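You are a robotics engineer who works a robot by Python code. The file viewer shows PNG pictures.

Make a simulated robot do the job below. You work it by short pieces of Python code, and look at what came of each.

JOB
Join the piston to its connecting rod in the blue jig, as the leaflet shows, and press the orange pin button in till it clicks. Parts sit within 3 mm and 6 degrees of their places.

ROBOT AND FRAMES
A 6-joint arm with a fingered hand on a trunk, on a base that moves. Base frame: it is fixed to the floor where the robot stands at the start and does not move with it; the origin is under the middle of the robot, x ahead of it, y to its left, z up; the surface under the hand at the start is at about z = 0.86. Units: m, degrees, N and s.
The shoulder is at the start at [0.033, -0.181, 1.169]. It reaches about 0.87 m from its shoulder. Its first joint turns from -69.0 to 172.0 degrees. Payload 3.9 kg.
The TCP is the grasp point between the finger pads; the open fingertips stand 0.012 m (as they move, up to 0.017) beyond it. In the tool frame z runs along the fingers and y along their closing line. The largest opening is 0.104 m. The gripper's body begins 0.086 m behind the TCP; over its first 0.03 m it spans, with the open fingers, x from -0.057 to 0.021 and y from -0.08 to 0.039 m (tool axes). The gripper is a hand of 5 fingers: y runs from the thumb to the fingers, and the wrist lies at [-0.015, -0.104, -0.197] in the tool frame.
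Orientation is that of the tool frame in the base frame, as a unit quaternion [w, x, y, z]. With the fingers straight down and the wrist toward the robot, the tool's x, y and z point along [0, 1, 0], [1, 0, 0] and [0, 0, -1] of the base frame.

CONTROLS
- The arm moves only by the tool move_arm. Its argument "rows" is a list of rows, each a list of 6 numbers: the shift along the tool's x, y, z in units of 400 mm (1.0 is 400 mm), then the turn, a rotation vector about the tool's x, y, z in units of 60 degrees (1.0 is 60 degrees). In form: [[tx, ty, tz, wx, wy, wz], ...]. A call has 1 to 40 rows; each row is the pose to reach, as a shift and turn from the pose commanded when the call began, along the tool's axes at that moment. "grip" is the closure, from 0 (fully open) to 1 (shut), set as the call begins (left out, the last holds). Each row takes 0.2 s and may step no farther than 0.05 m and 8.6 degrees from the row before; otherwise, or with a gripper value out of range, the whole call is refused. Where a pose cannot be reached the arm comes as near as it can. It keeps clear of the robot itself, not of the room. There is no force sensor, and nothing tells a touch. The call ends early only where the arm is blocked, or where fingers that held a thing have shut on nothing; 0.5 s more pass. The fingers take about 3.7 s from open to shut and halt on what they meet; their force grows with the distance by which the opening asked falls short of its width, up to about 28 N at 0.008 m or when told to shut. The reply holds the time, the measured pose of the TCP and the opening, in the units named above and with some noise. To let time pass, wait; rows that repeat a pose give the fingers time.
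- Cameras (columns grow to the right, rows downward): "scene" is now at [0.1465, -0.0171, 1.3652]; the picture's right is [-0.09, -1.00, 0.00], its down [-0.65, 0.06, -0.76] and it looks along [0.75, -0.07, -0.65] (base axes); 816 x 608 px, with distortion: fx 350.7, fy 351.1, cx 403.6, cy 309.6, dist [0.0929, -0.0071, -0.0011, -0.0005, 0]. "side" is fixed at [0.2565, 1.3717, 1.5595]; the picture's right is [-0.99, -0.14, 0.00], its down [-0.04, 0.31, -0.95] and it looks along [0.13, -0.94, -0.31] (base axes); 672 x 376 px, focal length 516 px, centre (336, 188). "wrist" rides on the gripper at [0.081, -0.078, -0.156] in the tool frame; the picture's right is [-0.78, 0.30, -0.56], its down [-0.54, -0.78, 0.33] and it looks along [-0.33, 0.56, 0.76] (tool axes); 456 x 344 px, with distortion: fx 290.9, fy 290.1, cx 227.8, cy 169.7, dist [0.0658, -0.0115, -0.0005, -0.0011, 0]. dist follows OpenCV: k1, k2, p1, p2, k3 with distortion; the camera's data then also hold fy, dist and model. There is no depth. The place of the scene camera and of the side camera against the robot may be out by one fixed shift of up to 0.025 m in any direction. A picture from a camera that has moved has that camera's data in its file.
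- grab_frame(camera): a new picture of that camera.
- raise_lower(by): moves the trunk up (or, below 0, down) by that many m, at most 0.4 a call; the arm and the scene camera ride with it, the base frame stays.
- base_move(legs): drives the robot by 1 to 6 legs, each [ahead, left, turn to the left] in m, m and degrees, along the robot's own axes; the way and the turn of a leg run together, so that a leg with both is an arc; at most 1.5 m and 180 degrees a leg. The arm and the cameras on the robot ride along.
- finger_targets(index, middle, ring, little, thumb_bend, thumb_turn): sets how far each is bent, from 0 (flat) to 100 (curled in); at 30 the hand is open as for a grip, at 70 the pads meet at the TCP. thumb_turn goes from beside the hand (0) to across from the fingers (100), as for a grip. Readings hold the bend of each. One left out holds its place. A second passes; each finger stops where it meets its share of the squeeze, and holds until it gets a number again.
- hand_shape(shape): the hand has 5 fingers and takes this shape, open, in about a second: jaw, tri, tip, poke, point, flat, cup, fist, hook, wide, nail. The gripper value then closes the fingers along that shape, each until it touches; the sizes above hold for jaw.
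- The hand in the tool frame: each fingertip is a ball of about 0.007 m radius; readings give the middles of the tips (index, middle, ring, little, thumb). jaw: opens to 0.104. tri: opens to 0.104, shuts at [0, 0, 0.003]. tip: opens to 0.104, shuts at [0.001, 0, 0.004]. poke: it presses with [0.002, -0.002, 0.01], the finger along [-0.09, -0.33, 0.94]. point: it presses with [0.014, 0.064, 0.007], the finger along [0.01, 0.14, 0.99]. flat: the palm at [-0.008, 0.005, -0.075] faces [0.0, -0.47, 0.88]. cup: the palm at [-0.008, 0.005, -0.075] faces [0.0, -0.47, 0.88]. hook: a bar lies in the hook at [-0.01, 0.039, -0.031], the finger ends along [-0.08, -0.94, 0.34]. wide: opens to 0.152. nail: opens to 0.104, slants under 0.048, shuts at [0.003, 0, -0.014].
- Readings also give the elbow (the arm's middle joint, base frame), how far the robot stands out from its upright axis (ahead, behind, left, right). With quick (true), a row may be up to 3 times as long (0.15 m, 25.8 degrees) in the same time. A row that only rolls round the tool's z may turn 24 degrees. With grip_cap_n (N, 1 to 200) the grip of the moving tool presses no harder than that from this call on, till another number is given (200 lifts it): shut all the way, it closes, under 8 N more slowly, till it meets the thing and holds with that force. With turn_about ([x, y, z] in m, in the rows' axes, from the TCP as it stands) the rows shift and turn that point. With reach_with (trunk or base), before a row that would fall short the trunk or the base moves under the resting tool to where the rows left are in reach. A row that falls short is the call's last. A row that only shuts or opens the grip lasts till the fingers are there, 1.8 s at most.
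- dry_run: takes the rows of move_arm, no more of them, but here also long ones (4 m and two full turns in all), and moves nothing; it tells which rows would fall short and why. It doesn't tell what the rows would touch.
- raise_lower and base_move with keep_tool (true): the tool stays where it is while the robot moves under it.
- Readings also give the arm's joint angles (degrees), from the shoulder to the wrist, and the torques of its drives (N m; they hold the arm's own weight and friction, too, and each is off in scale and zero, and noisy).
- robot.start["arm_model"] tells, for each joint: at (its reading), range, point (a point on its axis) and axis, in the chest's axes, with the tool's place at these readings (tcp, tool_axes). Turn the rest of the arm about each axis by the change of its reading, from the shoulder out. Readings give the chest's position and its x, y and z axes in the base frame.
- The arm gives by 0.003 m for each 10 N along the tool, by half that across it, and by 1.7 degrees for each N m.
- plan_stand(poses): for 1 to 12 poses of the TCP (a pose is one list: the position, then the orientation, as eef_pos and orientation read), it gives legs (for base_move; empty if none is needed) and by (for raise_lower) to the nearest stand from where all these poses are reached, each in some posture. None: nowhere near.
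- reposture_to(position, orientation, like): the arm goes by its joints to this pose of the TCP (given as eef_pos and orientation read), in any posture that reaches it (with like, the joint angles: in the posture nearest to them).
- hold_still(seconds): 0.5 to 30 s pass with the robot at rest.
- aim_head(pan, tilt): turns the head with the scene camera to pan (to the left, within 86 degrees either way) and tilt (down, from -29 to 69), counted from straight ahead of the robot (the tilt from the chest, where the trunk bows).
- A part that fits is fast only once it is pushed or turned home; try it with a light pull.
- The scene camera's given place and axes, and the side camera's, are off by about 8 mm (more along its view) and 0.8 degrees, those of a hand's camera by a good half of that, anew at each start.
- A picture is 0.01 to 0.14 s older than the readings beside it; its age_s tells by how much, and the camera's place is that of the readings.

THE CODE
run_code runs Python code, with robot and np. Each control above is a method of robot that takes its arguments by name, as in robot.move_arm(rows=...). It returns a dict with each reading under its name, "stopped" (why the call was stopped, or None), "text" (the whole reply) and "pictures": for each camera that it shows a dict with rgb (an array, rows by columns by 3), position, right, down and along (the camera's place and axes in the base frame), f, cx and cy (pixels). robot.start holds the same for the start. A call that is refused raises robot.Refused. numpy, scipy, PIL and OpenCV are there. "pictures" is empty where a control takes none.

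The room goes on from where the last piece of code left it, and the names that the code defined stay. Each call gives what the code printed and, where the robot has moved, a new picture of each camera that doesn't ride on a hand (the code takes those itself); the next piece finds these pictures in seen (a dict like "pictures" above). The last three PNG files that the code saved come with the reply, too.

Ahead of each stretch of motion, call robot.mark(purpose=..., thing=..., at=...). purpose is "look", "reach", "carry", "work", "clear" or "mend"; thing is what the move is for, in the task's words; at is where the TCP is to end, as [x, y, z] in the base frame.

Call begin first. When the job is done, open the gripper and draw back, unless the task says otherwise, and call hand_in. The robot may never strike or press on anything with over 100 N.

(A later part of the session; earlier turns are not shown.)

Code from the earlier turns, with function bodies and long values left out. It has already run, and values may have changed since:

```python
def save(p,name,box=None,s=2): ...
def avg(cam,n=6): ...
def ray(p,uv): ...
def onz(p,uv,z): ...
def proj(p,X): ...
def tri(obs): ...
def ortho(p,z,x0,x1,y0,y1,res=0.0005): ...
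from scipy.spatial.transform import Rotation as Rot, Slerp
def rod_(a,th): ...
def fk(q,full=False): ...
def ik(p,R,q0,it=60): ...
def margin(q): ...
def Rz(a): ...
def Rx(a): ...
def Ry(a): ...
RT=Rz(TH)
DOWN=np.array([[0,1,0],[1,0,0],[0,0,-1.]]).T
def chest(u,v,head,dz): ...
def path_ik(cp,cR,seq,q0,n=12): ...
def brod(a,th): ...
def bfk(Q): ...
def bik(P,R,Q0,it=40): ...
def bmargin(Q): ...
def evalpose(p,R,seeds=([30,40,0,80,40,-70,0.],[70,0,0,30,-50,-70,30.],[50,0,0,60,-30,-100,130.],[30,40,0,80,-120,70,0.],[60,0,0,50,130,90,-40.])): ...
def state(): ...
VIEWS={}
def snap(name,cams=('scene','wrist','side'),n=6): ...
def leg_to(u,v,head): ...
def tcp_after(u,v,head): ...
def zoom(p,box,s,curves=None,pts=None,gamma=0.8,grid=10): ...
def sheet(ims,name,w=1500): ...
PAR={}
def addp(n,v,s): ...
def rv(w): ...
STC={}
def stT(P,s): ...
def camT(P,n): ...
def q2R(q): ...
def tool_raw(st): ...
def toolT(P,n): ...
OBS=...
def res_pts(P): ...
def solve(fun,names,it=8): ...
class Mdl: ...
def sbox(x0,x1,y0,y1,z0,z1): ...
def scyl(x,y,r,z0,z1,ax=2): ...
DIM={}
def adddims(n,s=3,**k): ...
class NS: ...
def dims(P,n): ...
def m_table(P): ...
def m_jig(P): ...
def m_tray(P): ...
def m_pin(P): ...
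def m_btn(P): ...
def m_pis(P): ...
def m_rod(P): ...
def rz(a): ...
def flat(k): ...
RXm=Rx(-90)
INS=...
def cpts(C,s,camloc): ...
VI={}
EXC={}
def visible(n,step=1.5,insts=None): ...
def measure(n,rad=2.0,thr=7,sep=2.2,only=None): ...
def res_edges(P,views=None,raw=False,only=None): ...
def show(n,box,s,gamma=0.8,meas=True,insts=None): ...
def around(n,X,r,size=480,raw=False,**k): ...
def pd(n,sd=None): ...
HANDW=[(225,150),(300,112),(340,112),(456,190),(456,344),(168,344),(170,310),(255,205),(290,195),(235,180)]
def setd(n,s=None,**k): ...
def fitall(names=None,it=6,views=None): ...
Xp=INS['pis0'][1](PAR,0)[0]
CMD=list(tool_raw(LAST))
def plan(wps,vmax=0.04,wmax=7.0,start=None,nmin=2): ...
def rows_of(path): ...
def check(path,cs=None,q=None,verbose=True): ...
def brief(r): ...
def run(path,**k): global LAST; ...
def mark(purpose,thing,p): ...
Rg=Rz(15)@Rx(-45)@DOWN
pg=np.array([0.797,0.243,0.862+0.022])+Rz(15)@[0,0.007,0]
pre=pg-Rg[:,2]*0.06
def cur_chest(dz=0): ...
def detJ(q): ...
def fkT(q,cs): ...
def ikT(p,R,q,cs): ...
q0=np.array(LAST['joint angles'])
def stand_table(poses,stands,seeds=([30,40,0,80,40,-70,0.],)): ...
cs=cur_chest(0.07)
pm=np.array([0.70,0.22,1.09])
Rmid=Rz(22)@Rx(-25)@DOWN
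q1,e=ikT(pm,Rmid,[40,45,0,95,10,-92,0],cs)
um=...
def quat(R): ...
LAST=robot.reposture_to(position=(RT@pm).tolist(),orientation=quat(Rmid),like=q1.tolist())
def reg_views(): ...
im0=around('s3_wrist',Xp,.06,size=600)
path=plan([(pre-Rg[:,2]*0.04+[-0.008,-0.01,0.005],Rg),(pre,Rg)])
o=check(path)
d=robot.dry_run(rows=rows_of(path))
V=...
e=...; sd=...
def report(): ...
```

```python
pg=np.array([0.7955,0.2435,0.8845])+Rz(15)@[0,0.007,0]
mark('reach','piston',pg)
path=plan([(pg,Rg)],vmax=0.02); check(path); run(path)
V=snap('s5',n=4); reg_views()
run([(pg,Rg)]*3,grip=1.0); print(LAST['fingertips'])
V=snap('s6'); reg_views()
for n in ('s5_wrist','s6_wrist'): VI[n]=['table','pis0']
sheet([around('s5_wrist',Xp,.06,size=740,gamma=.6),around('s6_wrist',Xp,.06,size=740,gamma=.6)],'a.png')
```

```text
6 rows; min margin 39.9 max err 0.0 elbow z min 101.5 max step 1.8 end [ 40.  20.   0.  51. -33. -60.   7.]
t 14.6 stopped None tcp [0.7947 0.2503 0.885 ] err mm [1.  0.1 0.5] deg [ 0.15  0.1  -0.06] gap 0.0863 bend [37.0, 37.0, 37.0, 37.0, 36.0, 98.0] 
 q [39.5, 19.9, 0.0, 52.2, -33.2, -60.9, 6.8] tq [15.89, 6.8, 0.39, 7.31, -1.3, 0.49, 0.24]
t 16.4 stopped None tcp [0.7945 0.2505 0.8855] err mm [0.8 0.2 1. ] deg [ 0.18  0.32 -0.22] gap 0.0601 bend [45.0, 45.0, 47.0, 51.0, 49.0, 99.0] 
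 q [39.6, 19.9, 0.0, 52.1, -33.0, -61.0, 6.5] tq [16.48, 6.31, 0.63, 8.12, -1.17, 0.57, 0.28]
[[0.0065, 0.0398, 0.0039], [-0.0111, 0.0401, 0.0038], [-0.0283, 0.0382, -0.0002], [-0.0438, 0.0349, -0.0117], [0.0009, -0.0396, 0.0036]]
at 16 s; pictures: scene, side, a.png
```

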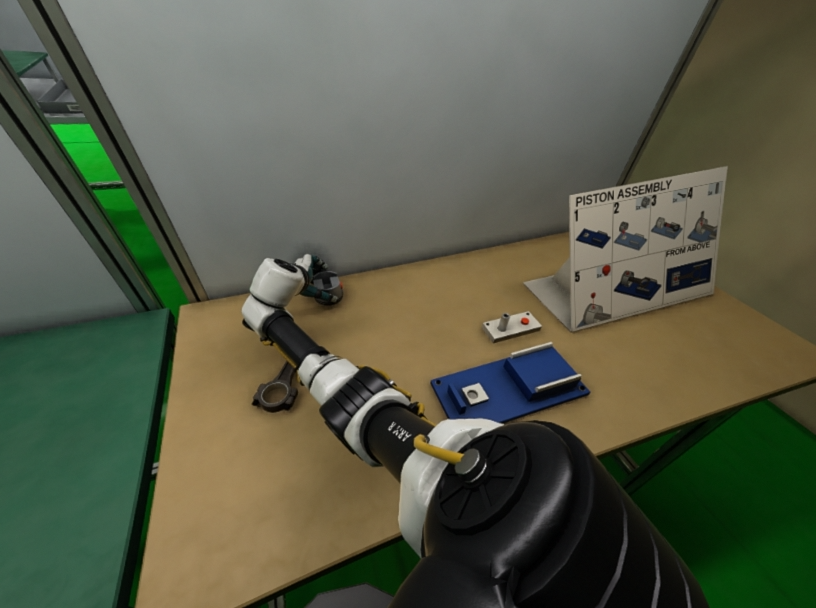

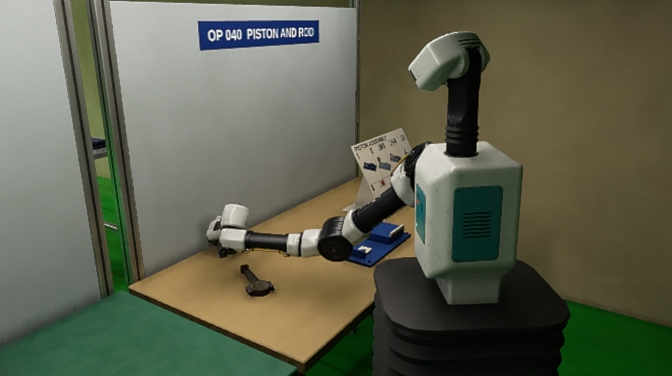

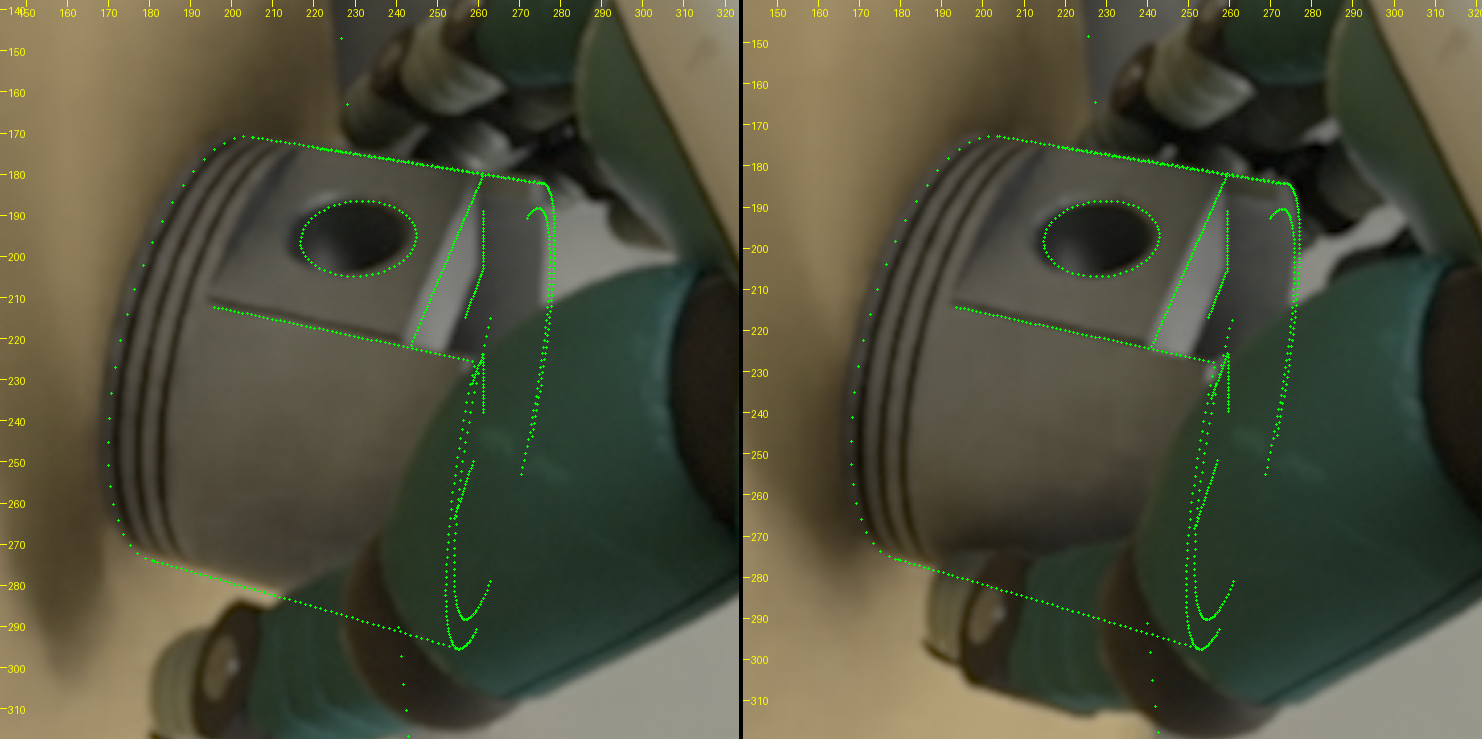

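```python
def chest(u,v,head,dz):
    tilt=max(0,5-43*dz); return RT@np.array([u,v,0])+Rz(head)@np.array([-0.007-0.0043*(5-tilt),-0.005,1.1712+dz]), Rz(head)@Ry(tilt)@Rx(0.25)
print(chest(-0.005,0.367,11.8,0.07),LAST['chest position'])
Rpis0=INS['pis0'][1](PAR,0)[1]; Rpl=rz(-0.2)@Rpis0.T@Rg
sl=Slerp([0,1],Rot.from_matrix([Rg,Rpl]))
for goal in [(-0.08,0.35,-35,0.07),(-0.14,0.28,-25,0.07)]:
    stands=[tuple(np.array([-0.005,0.367,11.8,0.07])*(1-s)+np.array(goal)*s) for s in (0,.33,.66,1)]
    o=stand_table([([0.41,0.046,0.915],Rpl),([0.41,0.046,0.98],Rpl)],stands[-1:]); print(goal,[(int(a[0][0]),int(a[1][0]*1e3),int(a[2][0]*100)) for a in o],o[0][3][0].round(0))
    for p in ([0.68,0.22,0.96],[0.62,0.22,0.96],[0.6,0.28,0.96]):
        for s in (0,0.2,0.4):
            a=stand_table([(p,sl(s).as_matrix())],stands)[0]; print('  ',p,s,a[0].round(0),(a[1]*1e3).round(0),a[2].round(2))
```

```text
(array([0.1309, 0.3263, 1.2412]), array([[ 0.9783, -0.2043,  0.0349],
       [ 0.2044,  0.9789,  0.0028],
       [-0.0347,  0.0044,  0.9994]])) [0.1343, 0.324, 1.2426]
(-0.08, 0.35, -35, 0.07) [(46, -23, 97), (38, -20, 98)] [ 15.  31.   0.  98.  80. -59.  -2.]
   [0.68, 0.22, 0.96] 0 [ 28.  26.  10. -99.] [-27. -39. -31.  -0.] [0.97 0.99 1.06 0.91]
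   [0.68, 0.22, 0.96] 0.2 [ 30.  32.  13. -99.] [-18. -36. -35.  -0.] [1.   0.99 1.05 0.91]
   [0.68, 0.22, 0.96] 0.4 [ 34.  39.  19. -99.] [ -7. -32. -36.  -0.] [1.08 0.99 1.05 0.91]
   [0.62, 0.22, 0.96] 0 [22. 23.  6. -6.] [-20. -35. -37. -22.] [0.95 0.96 1.01 1.09]
   [0.62, 0.22, 0.96] 0.2 [24. 30. 10. -4.] [-11. -30. -38. -28.] [1.   0.96 1.01 1.08]
   [0.62, 0.22, 0.96] 0.4 [-99.  33.  17.   1.] [ -0. -25. -37. -32.] [0.91 0.96 1.   1.07]
   [0.6, 0.28, 0.96] 0 [ 23.  13.  -1. -12.] [-25. -36. -36. -22.] [0.93 0.97 1.02 1.09]
   [0.6, 0.28, 0.96] 0.2 [ 20.  19.   2. -11.] [-17. -32. -37. -28.] [0.94 0.96 1.01 1.08]
   [0.6, 0.28, 0.96] 0.4 [19. 28.  7. -7.] [ -8. -27. -36. -32.] [1.   0.95 1.   1.07]
(-0.14, 0.28, -25, 0.07) [(43, -21, 96), (36, -18, 98)] [ 12.  30.   0. 101.  71. -51.   7.]
   [0.68, 0.22, 0.96] 0 [ 28.  28.  14. -99.] [-27. -39. -20.  -0.] [0.97 1.   1.11 0.91]
   [0.68, 0.22, 0.96] 0.2 [ 30.  33.  17. -99.] [-18. -36. -29.  -0.] [1.   1.   1.09 0.91]
   [0.68, 0.22, 0.96] 0.4 [ 34.  40.  22. -99.] [ -7. -32. -32.  -0.] [1.08 1.   1.07 0.91]
   [0.62, 0.22, 0.96] 0 [ 22.  25.  11. -99.] [-20. -36. -37.  -0.] [0.95 0.97 1.04 0.91]
   [0.62, 0.22, 0.96] 0.2 [24. 32. 14.  3.] [-11. -32. -39.  -2.] [1.   0.97 1.03 1.18]
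   [0.62, 0.22, 0.96] 0.4 [-99.  34.  20.   6.] [ -0. -26. -38. -19.] [0.91 0.97 1.02 1.12]
   [0.6, 0.28, 0.96] 0 [ 23.  16.   4. -99.] [-25. -38. -37.  -0.] [0.93 0.97 1.04 0.91]
   [0.6, 0.28, 0.96] 0.2 [20. 21.  7. -2.] [-17. -34. -38.  -3.] [0.94 0.97 1.03 1.18]
   [0.6, 0.28, 0.96] 0.4 [19. 30. 12.  0.] [ -8. -29. -38. -21.] [1.   0.96 1.01 1.11]
at 16 s; pictures: none, as the robot has not moved
```

```python
def cur_stand():
    cp,cR=cur_chest(); h=np.degrees(np.arctan2(-cR[0,1],cR[1,1])); x,y,_=LAST['robot x, y, heading']; b=RT.T@[x,y,0]; return b[0],b[1],h
def before(goal,p,R):
    u,v,h=cur_stand(); Rr=Rz(h-goal[2]); return np.array([u,v,0])+Rr@(np.array(p)-[goal[0],goal[1],0]),Rr@R
goal=(-0.08,0.35,-35,0.07)
pb,Rb=before(goal,[0.415,0.04,0.99],Rpl); print(pb)
cs=cur_chest(); lift=pg+[-0.025,0.005,0.05]
qa,_=ikT(lift,Rg,LAST['joint angles'],cs); qb,e=ikT(pb,Rb,[15,31,0,98,80,-59,-2],cs); print(qa.round(0),qb.round(0),e)
wps=[(pg+[-0.002,0,0.015],Rg),(lift,Rg)]
for s in (.33,.66):
    p,R,_=fkT(qa+(qb-qa)*s,cs); p[2]=max(p[2],0.94+0.05*s+0.01); print(p); wps.append((p,R))
wps.append((pb,Rb))
path=plan(wps,vmax=0.035); o=check(path); print(max(max((p+R@h)[0] for h in ([0.013,.05,.01],[-.05,.05,0],[-.03,.068,-.045])) for p,R in path))
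print(robot.dry_run(rows=rows_of(path))['text'])
```

```text
[0.5603 0.5155 0.99  ]
[ 36.  21.   0.  67. -29. -71.   1.] [ 19.  35.   0. 105.  79. -61.   9.] 5.742041488291218e-07
[0.7514 0.3334 0.9665]
[0.6859 0.4357 0.983 ]
19 rows; min margin 37.0 max err 0.01 elbow z min 99.2 max step 8.6 end [ 19.  35.   0. 105.  79. -61.   9.]
0.8549710318273835
every row is in reach
fingertips at the last pose, as now bent (base frame): [[0.757, 0.254, 1.003], [0.765, 0.244, 0.992], [0.771, 0.23, 0.982], [0.776, 0.212, 0.979], [0.689, 0.222, 0.977]]
at 16 s; pictures: scene, side
```

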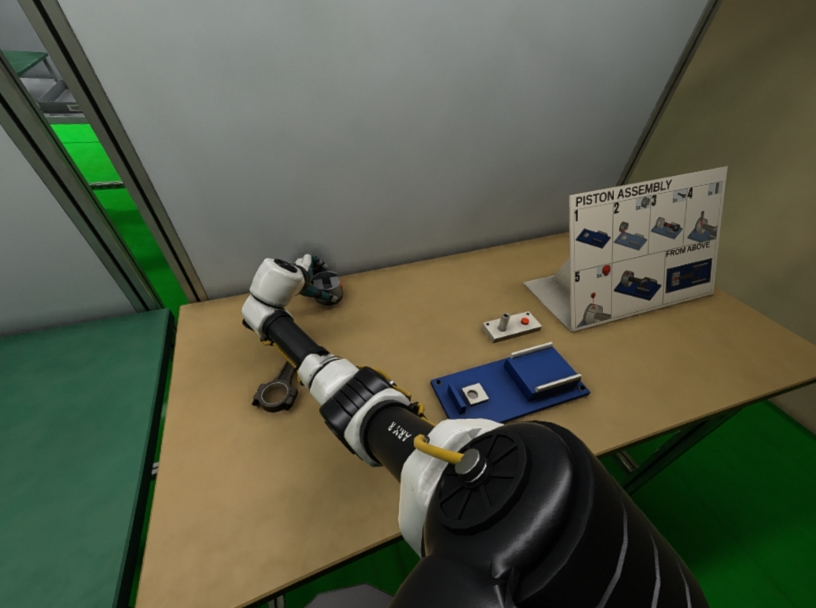

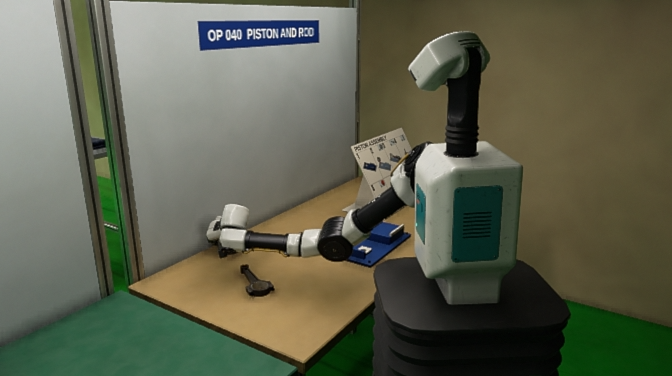

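```python
mark('carry','piston',[0.41,0.045,0.915])
run(path); print(LAST['fingertips'],LAST['elbow'])
V=snap('s7'); reg_views()
sheet([zoom(VIEWS['s6_wrist'],(145,140,325,320),4,gamma=.6),zoom(VIEWS['s7_wrist'],(145,140,325,320),4,gamma=.6),around('s7_scene',pb,.07,size=720,raw=True),around('s7_side',pb,.07,size=720,raw=True)],'a.png')
save(V['wrist'],'b.png',s=2.5)
```

```text
t 20.6 stopped stopped in row 19: the held thing left the tool; the commanded pose is now the measured one tcp [0.562  0.515  0.9898] err mm [ 1.7 -0.5 -0.2] deg [ 0.01 -0.23 -0.04] gap 0.0221 bend [70.0, 67.0, 54.0, 62.0, 83.0, 100.0] 
 q [19.2, 34.3, 0.0, 105.3, 77.9, -62.2, 9.4] tq [11.44, 7.46, 0.5, 6.94, 0.05, 0.79, 0.17]
time_s: 20.6
eef_pos: [0.7262, 0.2318, 0.9898]
orientation: [-0.233, 0.464, 0.789, 0.328]
finger_gap: 0.0221
shape: jaw
bend: [70.0, 67.0, 54.0, 62.0, 83.0, 100.0]
fingertips: [[0.0059, 0.0103, 0.002], [-0.0109, 0.0138, 0.0012], [-0.0268, 0.0287, -0.0008], [-0.0438, 0.0201, -0.0125], [0.0009, 0.0033, -0.0044]]
joint angles: [19.2, 34.3, 0.0, 105.3, 77.9, -62.2, 9.4]
joint torques: [11.44, 7.46, 0.5, 6.94, 0.05, 0.79, 0.17]
elbow: [0.354, -0.0037, 0.9876]
joints allow a turn about the tool's z of: [80.0, -90.0]
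trunk travel left (down, up): [-0.346, 0.111]
robot x, y, heading: [0.1498, 0.3351, 11.8]
stands out: [0.606, 0.319, 0.284, 0.441]
chest position: [0.133, 0.324, 1.2416]
chest axes: [[0.9783, 0.2042, -0.035], [-0.2042, 0.9789, 0.0032], [0.0349, 0.004, 0.9994]]
head pan, tilt: [-56.9, 42.1]
stopped in row 19: the held thing left the tool; the commanded pose is now the measured one
[[0.0059, 0.0103, 0.002], [-0.0109, 0.0138, 0.0012], [-0.0268, 0.0287, -0.0008], [-0.0438, 0.0201, -0.0125], [0.0009, 0.0033, -0.0044]] [0.354, -0.0037, 0.9876]
at 21 s; pictures: scene, side, a.png, b.png
```

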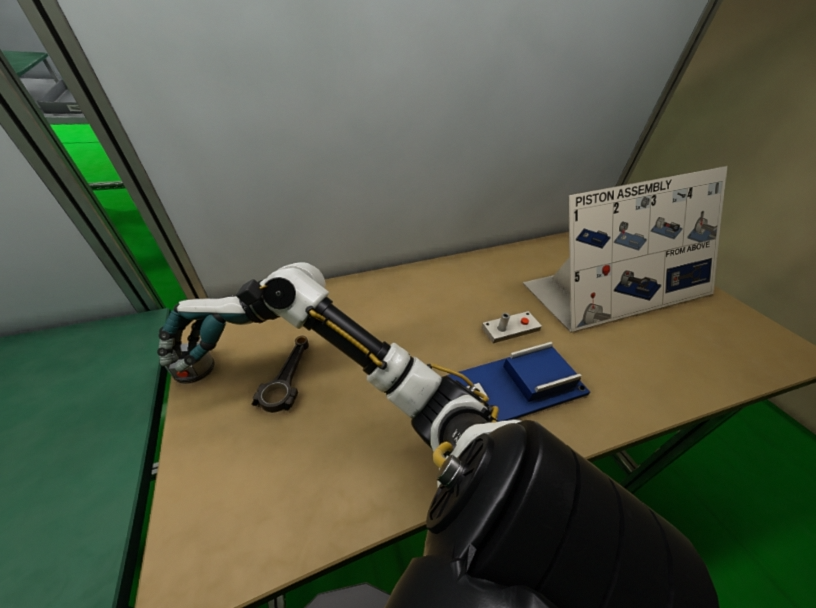

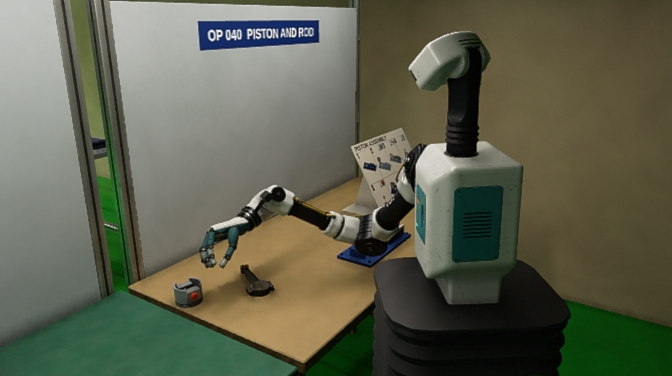

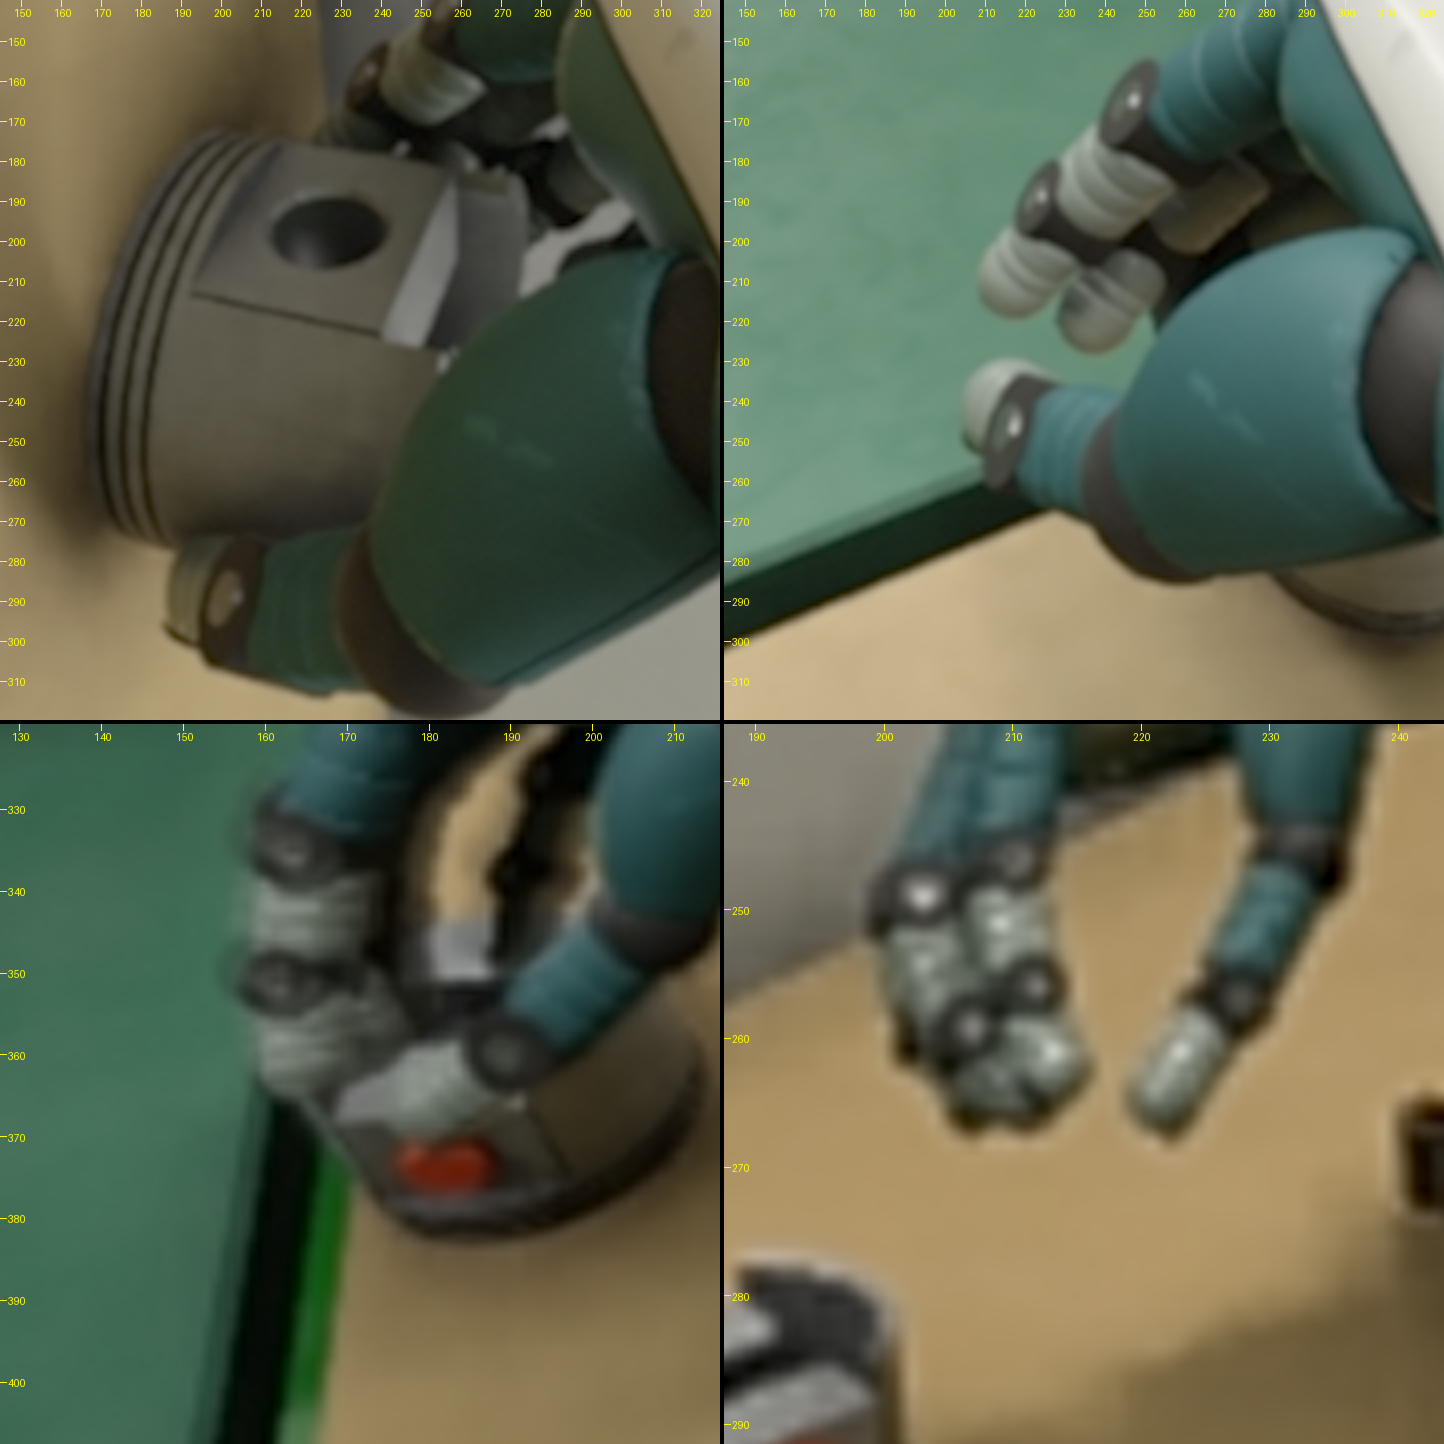

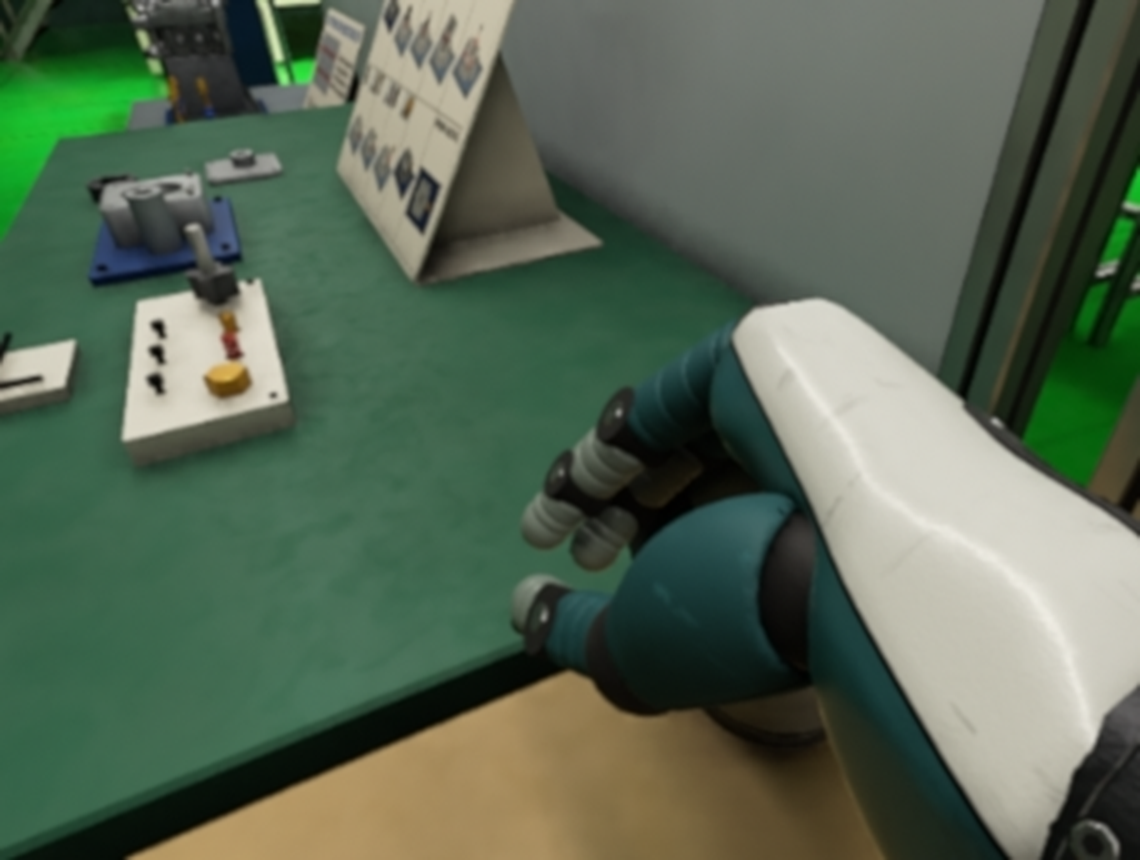

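```python
cS=camT(PAR,'s7_scene'); cD=camT(PAR,'s7_side')
Xb,_=tri([(cS,(182,373.5)),(cD,(194.5,296))]); print(Xb,_)
addp('p_pis1',[Xb[0]+0.034,Xb[1]-0.004,-95],[.02,.02,20])
INS['pis1']=('pis',lambda P,n:(np.r_[P['p_pis1'][:2],P['zt'][0]+dims(P,'pis').yc/1e3],rz(P['p_pis1'][2])@RXm))
VI['s7_scene']=['table','tray','pin0','btn0','rod0','pis1']; VI['s7_side']=['table','rod0','pis1']
EXC['s7_scene']=[[(150,295),(330,255),(400,350),(370,380),(300,325),(225,330),(212,350),(196,362),(192,366),(178,370),(174,364),(165,368),(155,368)],[(520,280),(568,190),(735,160),(722,300),(570,336)]]
EXC['s7_side']=[[(195,225),(270,180),(420,120),(420,260),(360,262),(290,220),(240,245),(225,271),(198,270)]]
for rad in (3,2,1.2):
    for n in ('s7_scene','s7_side'): measure(n,rad=rad,sep=1.8)
    sd=solve(lambda P:res_edges(P,['s7_scene','s7_side']),['p_pis1','v_s7_scene']); print(PAR['p_pis1'],sd['p_pis1'])
Xp1=INS['pis1'][1](PAR,0)[0]
sheet([around('s7_scene',Xp1,.06,size=700),around('s7_side',Xp1,.06,size=700),around('s7_side',Xp1,.06,size=700,raw=True),around('s7_scene',[.59,.365,.87],.1,size=700)],'a.png')
```

```text
[0.6251 0.5401 0.8932] [array([-0. , -0.1]), array([0., 0.])]
[   0.6607    0.5332 -102.7265] [0.0003 0.0003 0.8462]
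[   0.6613    0.5329 -102.7496] [0.0003 0.0003 0.7821]
[   0.6612    0.533  -102.489 ] [0.0003 0.0003 0.7562]
at 21 s; pictures: a.png
```

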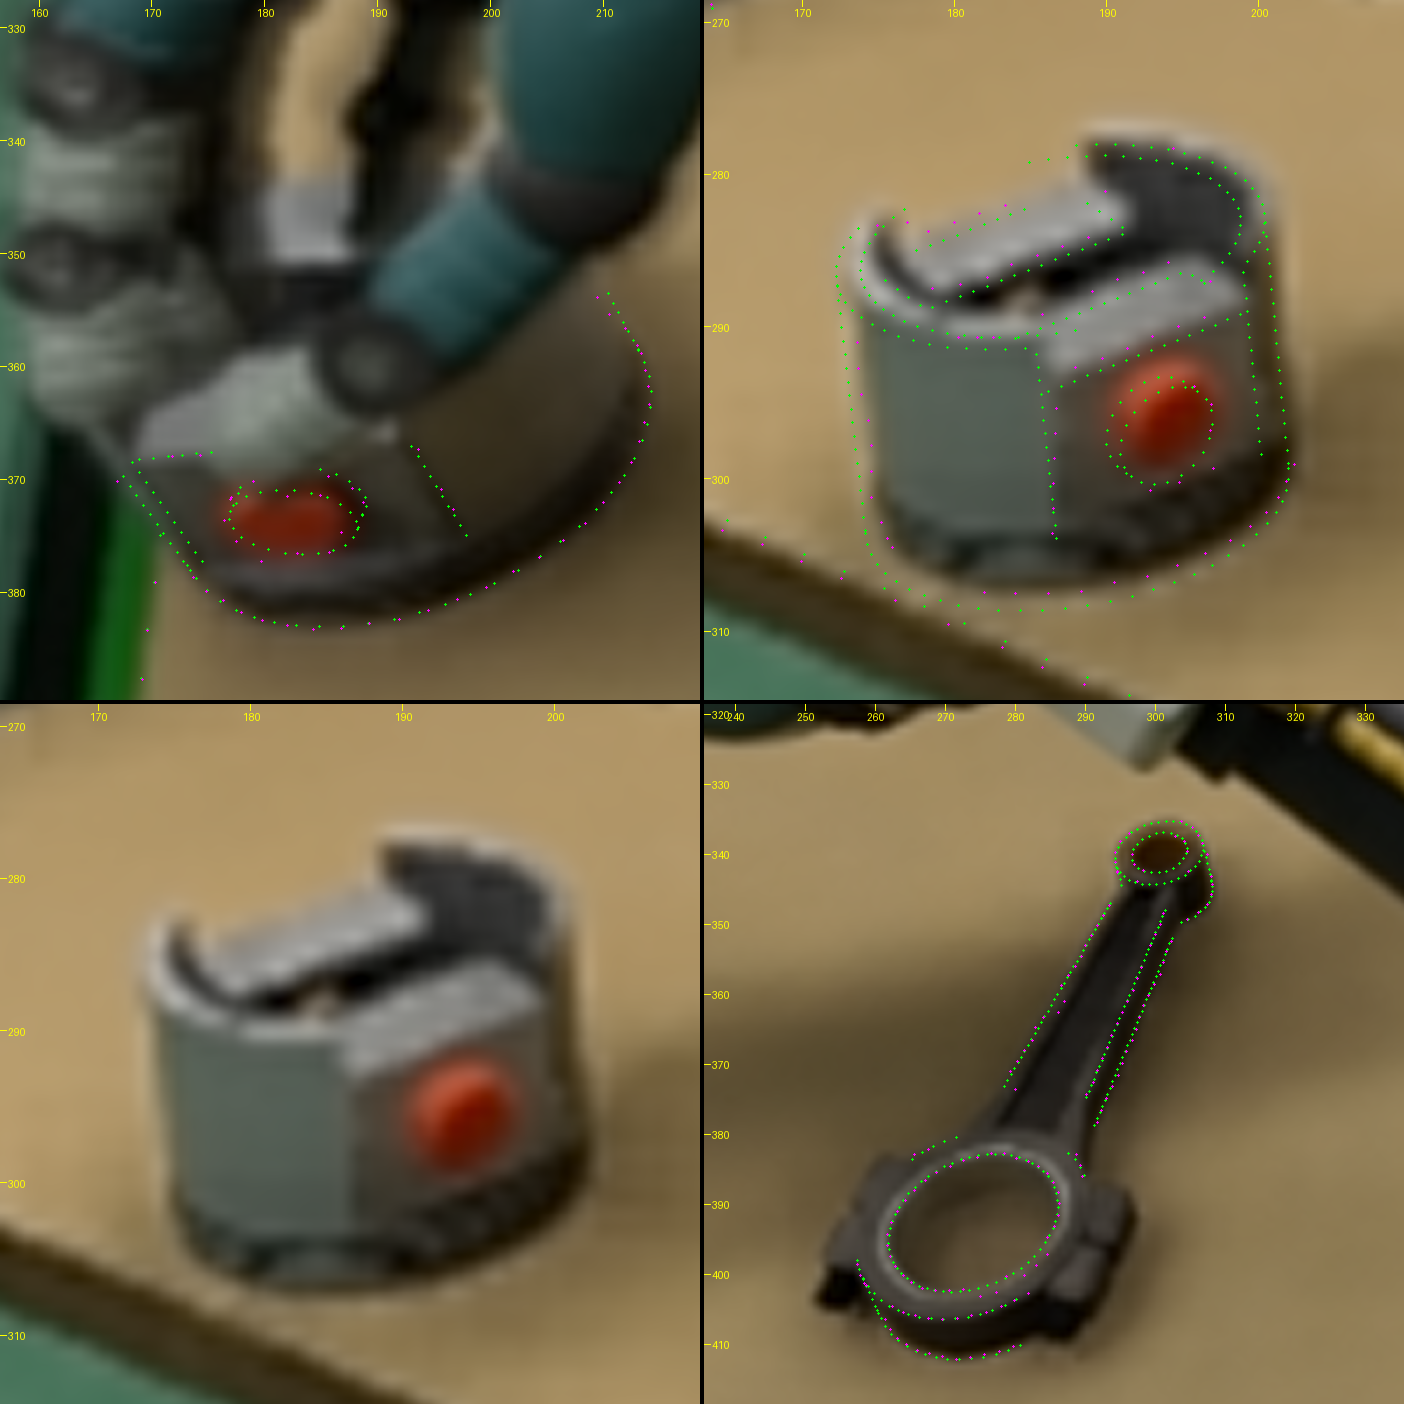

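```python
d=robot.dry_run(rows=[[0,0,0,0,0,0]]); print({k:v for k,v in d.items() if k not in('pictures',)})
st=[(-0.005,0.367,11.8,0.07)]
SEEDS=([30,40,0,80,40,-70,0.],[45,15,0,50,-35,-60,10.],[30,40,0,80,100,-70,-60.])
def ev(p,R,st=st):
    a=stand_table([(p,R)],st,SEEDS)[0]; return [(int(a[0][i]),int(a[1][i]*1e3),int(a[2][i]*100)) for i in range(len(st))][0],a[3][0].round(0)
for psi in (45,60,77): print('pick',psi,ev([.661,.533,.89],Rz(psi)@DOWN))
for p in ([.72,.45],[.70,.2],[.62,.2],[.58,.18],[.45,.5]):
    print(p,[ev(p+[.89],Rz(psi)@DOWN)[0] for psi in (110,130,150,170)],'tilted',[ev(p+[.885],Rz(psi)@Rx(-45)@DOWN)[0] for psi in (-30,-10,10,30)])
for phi in (0,10,18):
    R=Rx(90)@Rz(phi)@Rx(-45)@DOWN; print(phi,ev([.41,.046,.915],R,[goal]),ev([.41,.046,.98],R,[goal]))
```

```text
{'stopped': None, 'text': 'every row is in reach\nfingertips at the last pose, as now bent (base frame): [[0.732, 0.242, 0.994], [0.742, 0.233, 0.983], [0.756, 0.224, 0.977], [0.757, 0.203, 0.973], [0.716, 0.23, 0.984]]', 'every row is in reach': '', 'fingertips at the last pose, as now bent (base frame)': [[0.732, 0.242, 0.994], [0.742, 0.233, 0.983], [0.756, 0.224, 0.977], [0.757, 0.203, 0.973], [0.716, 0.23, 0.984]]}
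pick 45 ((29, -37, 99), array([ 39.,   7.,   0.,  77.,  12., -77.,  -9.]))
pick 60 ((33, -36, 100), array([ 42.,  10.,   0.,  73.,  24., -80., -25.]))
pick 77 ((31, -35, 103), array([ 47.,  13.,   0.,  66.,  35., -84., -42.]))
[0.72, 0.45] [(-99, 0, 90), (-99, 0, 90), (-99, 0, 90), (-99, 0, 90)] tilted [(-99, 0, 90), (-99, 0, 90), (21, -29, 104), (23, -36, 99)]
[0.7, 0.2] [(-99, 0, 90), (-99, 0, 90), (-99, 0, 90), (-99, 0, 90)] tilted [(23, -31, 103), (29, -38, 98), (38, -31, 96), (49, -22, 96)]
[0.62, 0.2] [(17, -19, 108), (0, -18, 107), (-12, -15, 108), (-17, -12, 108)] tilted [(9, -38, 97), (19, -34, 94), (30, -25, 94), (33, -15, 96)]
[0.58, 0.18] [(32, -12, 114), (9, -18, 109), (-8, -17, 106), (-19, -15, 105)] tilted [(4, -34, 95), (15, -28, 93), (26, -19, 94), (25, -10, 99)]
[0.45, 0.5] [(4, -21, 94), (-5, -22, 95), (-16, -22, 97), (-99, 0, 90)] tilted [(-2, -37, 100), (-4, -39, 98), (-9, -33, 97), (-14, -22, 98)]
0 ((38, -28, 97), array([ 23.,  27.,   0.,  94.,  69., -77.,  12.])) ((33, -26, 99), array([ 27.,  30.,   0., 101.,  70., -81.,  21.]))
10 ((47, -26, 97), array([ 18.,  29.,   0.,  97.,  75., -66.,   5.])) ((40, -23, 98), array([ 21.,  33.,   0., 104.,  75., -70.,  14.]))
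18 ((46, -23, 97), array([ 15.,  31.,   0.,  98.,  81., -58.,  -3.])) ((38, -20, 98), array([ 17.,  35.,   0., 105.,  80., -60.,   7.]))
at 21 s; pictures: scene, side
```

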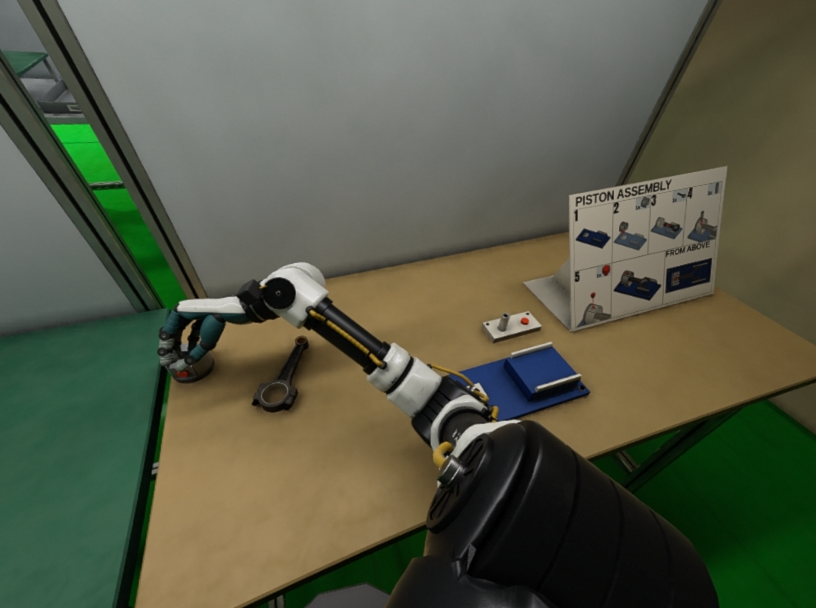

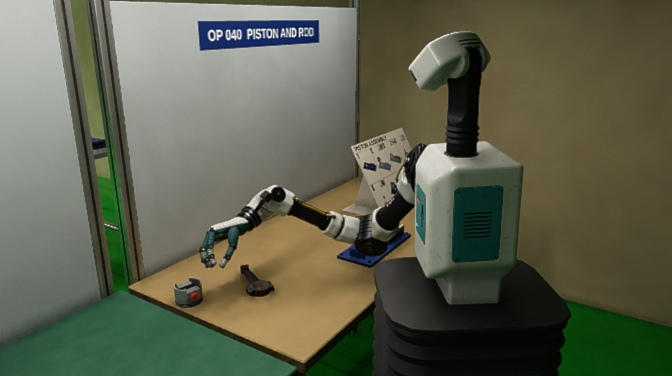

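```python
R1=Rz(47)@DOWN; p1=np.array([0.661,0.5325,0.889])+R1[:,0]*0.0012
mark('mend','piston',p1)
LAST=robot.hand_shape(shape='tri'); brief(LAST); print(LAST['fingertips'])
path=plan([(p1+[-0.012,-0.002,0.075],Rz(47)@Rx(5)@DOWN),(p1+[0,0,0.045],R1)]); o=check(path)
run(path,grip=0.08); print(LAST['fingertips'])
V=snap('s8'); reg_views(); save(V['wrist'],'b.png',s=2.5)
VI['s8_wrist']=['table','pis1']; EXC['s8_wrist']=EXC['s4_wrist']
sheet([around('s8_wrist',Xp1,.06,size=700),around('s8_side',Xp1,.08,size=700,insts=['pis1'])],'a.png')
```

```text
t 22.1 stopped None tcp [0.5622 0.515  0.99  ] err mm [ 0.2 -0.   0.2] deg [-0.13 -0.03  0.08] gap 0.099 bend [32.0, 31.0, 92.0, 94.0, 32.0, 97.0] 
 q [19.3, 34.2, 0.0, 105.3, 77.8, -62.3, 9.4] tq [11.89, 8.33, 0.51, 6.44, 0.04, 0.81, 0.04]
[[0.0093, 0.0563, 0.003], [-0.009, 0.0566, 0.0051], [-0.0256, -0.0082, -0.0504], [-0.0364, -0.0092, -0.0578], [-0.0002, -0.0576, 0.0016]]
10 rows; min margin 23.7 max err 0.01 elbow z min 99.0 max step 9.0 end [ 42.   7.   0.  81.  14. -84. -10.]
t 24.6 stopped None tcp [0.6594 0.5338 0.934 ] err mm [-0.7  0.5  0. ] deg [-0.02 -0.11  0.07] gap 0.0956 bend [33.0, 33.0, 95.0, 96.0, 32.0, 98.0] 
 q [41.5, 6.6, 0.0, 81.8, 12.8, -84.8, -10.1] tq [17.28, 2.28, 0.28, 7.76, -0.49, 0.7, 0.1]
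[[0.0087, 0.0548, 0.0038], [-0.0086, 0.0553, 0.004], [-0.0246, -0.0067, -0.0542], [-0.0363, -0.0085, -0.0612], [0.0004, -0.0561, 0.0033]]
at 25 s; pictures: scene, side, b.png, a.png
```

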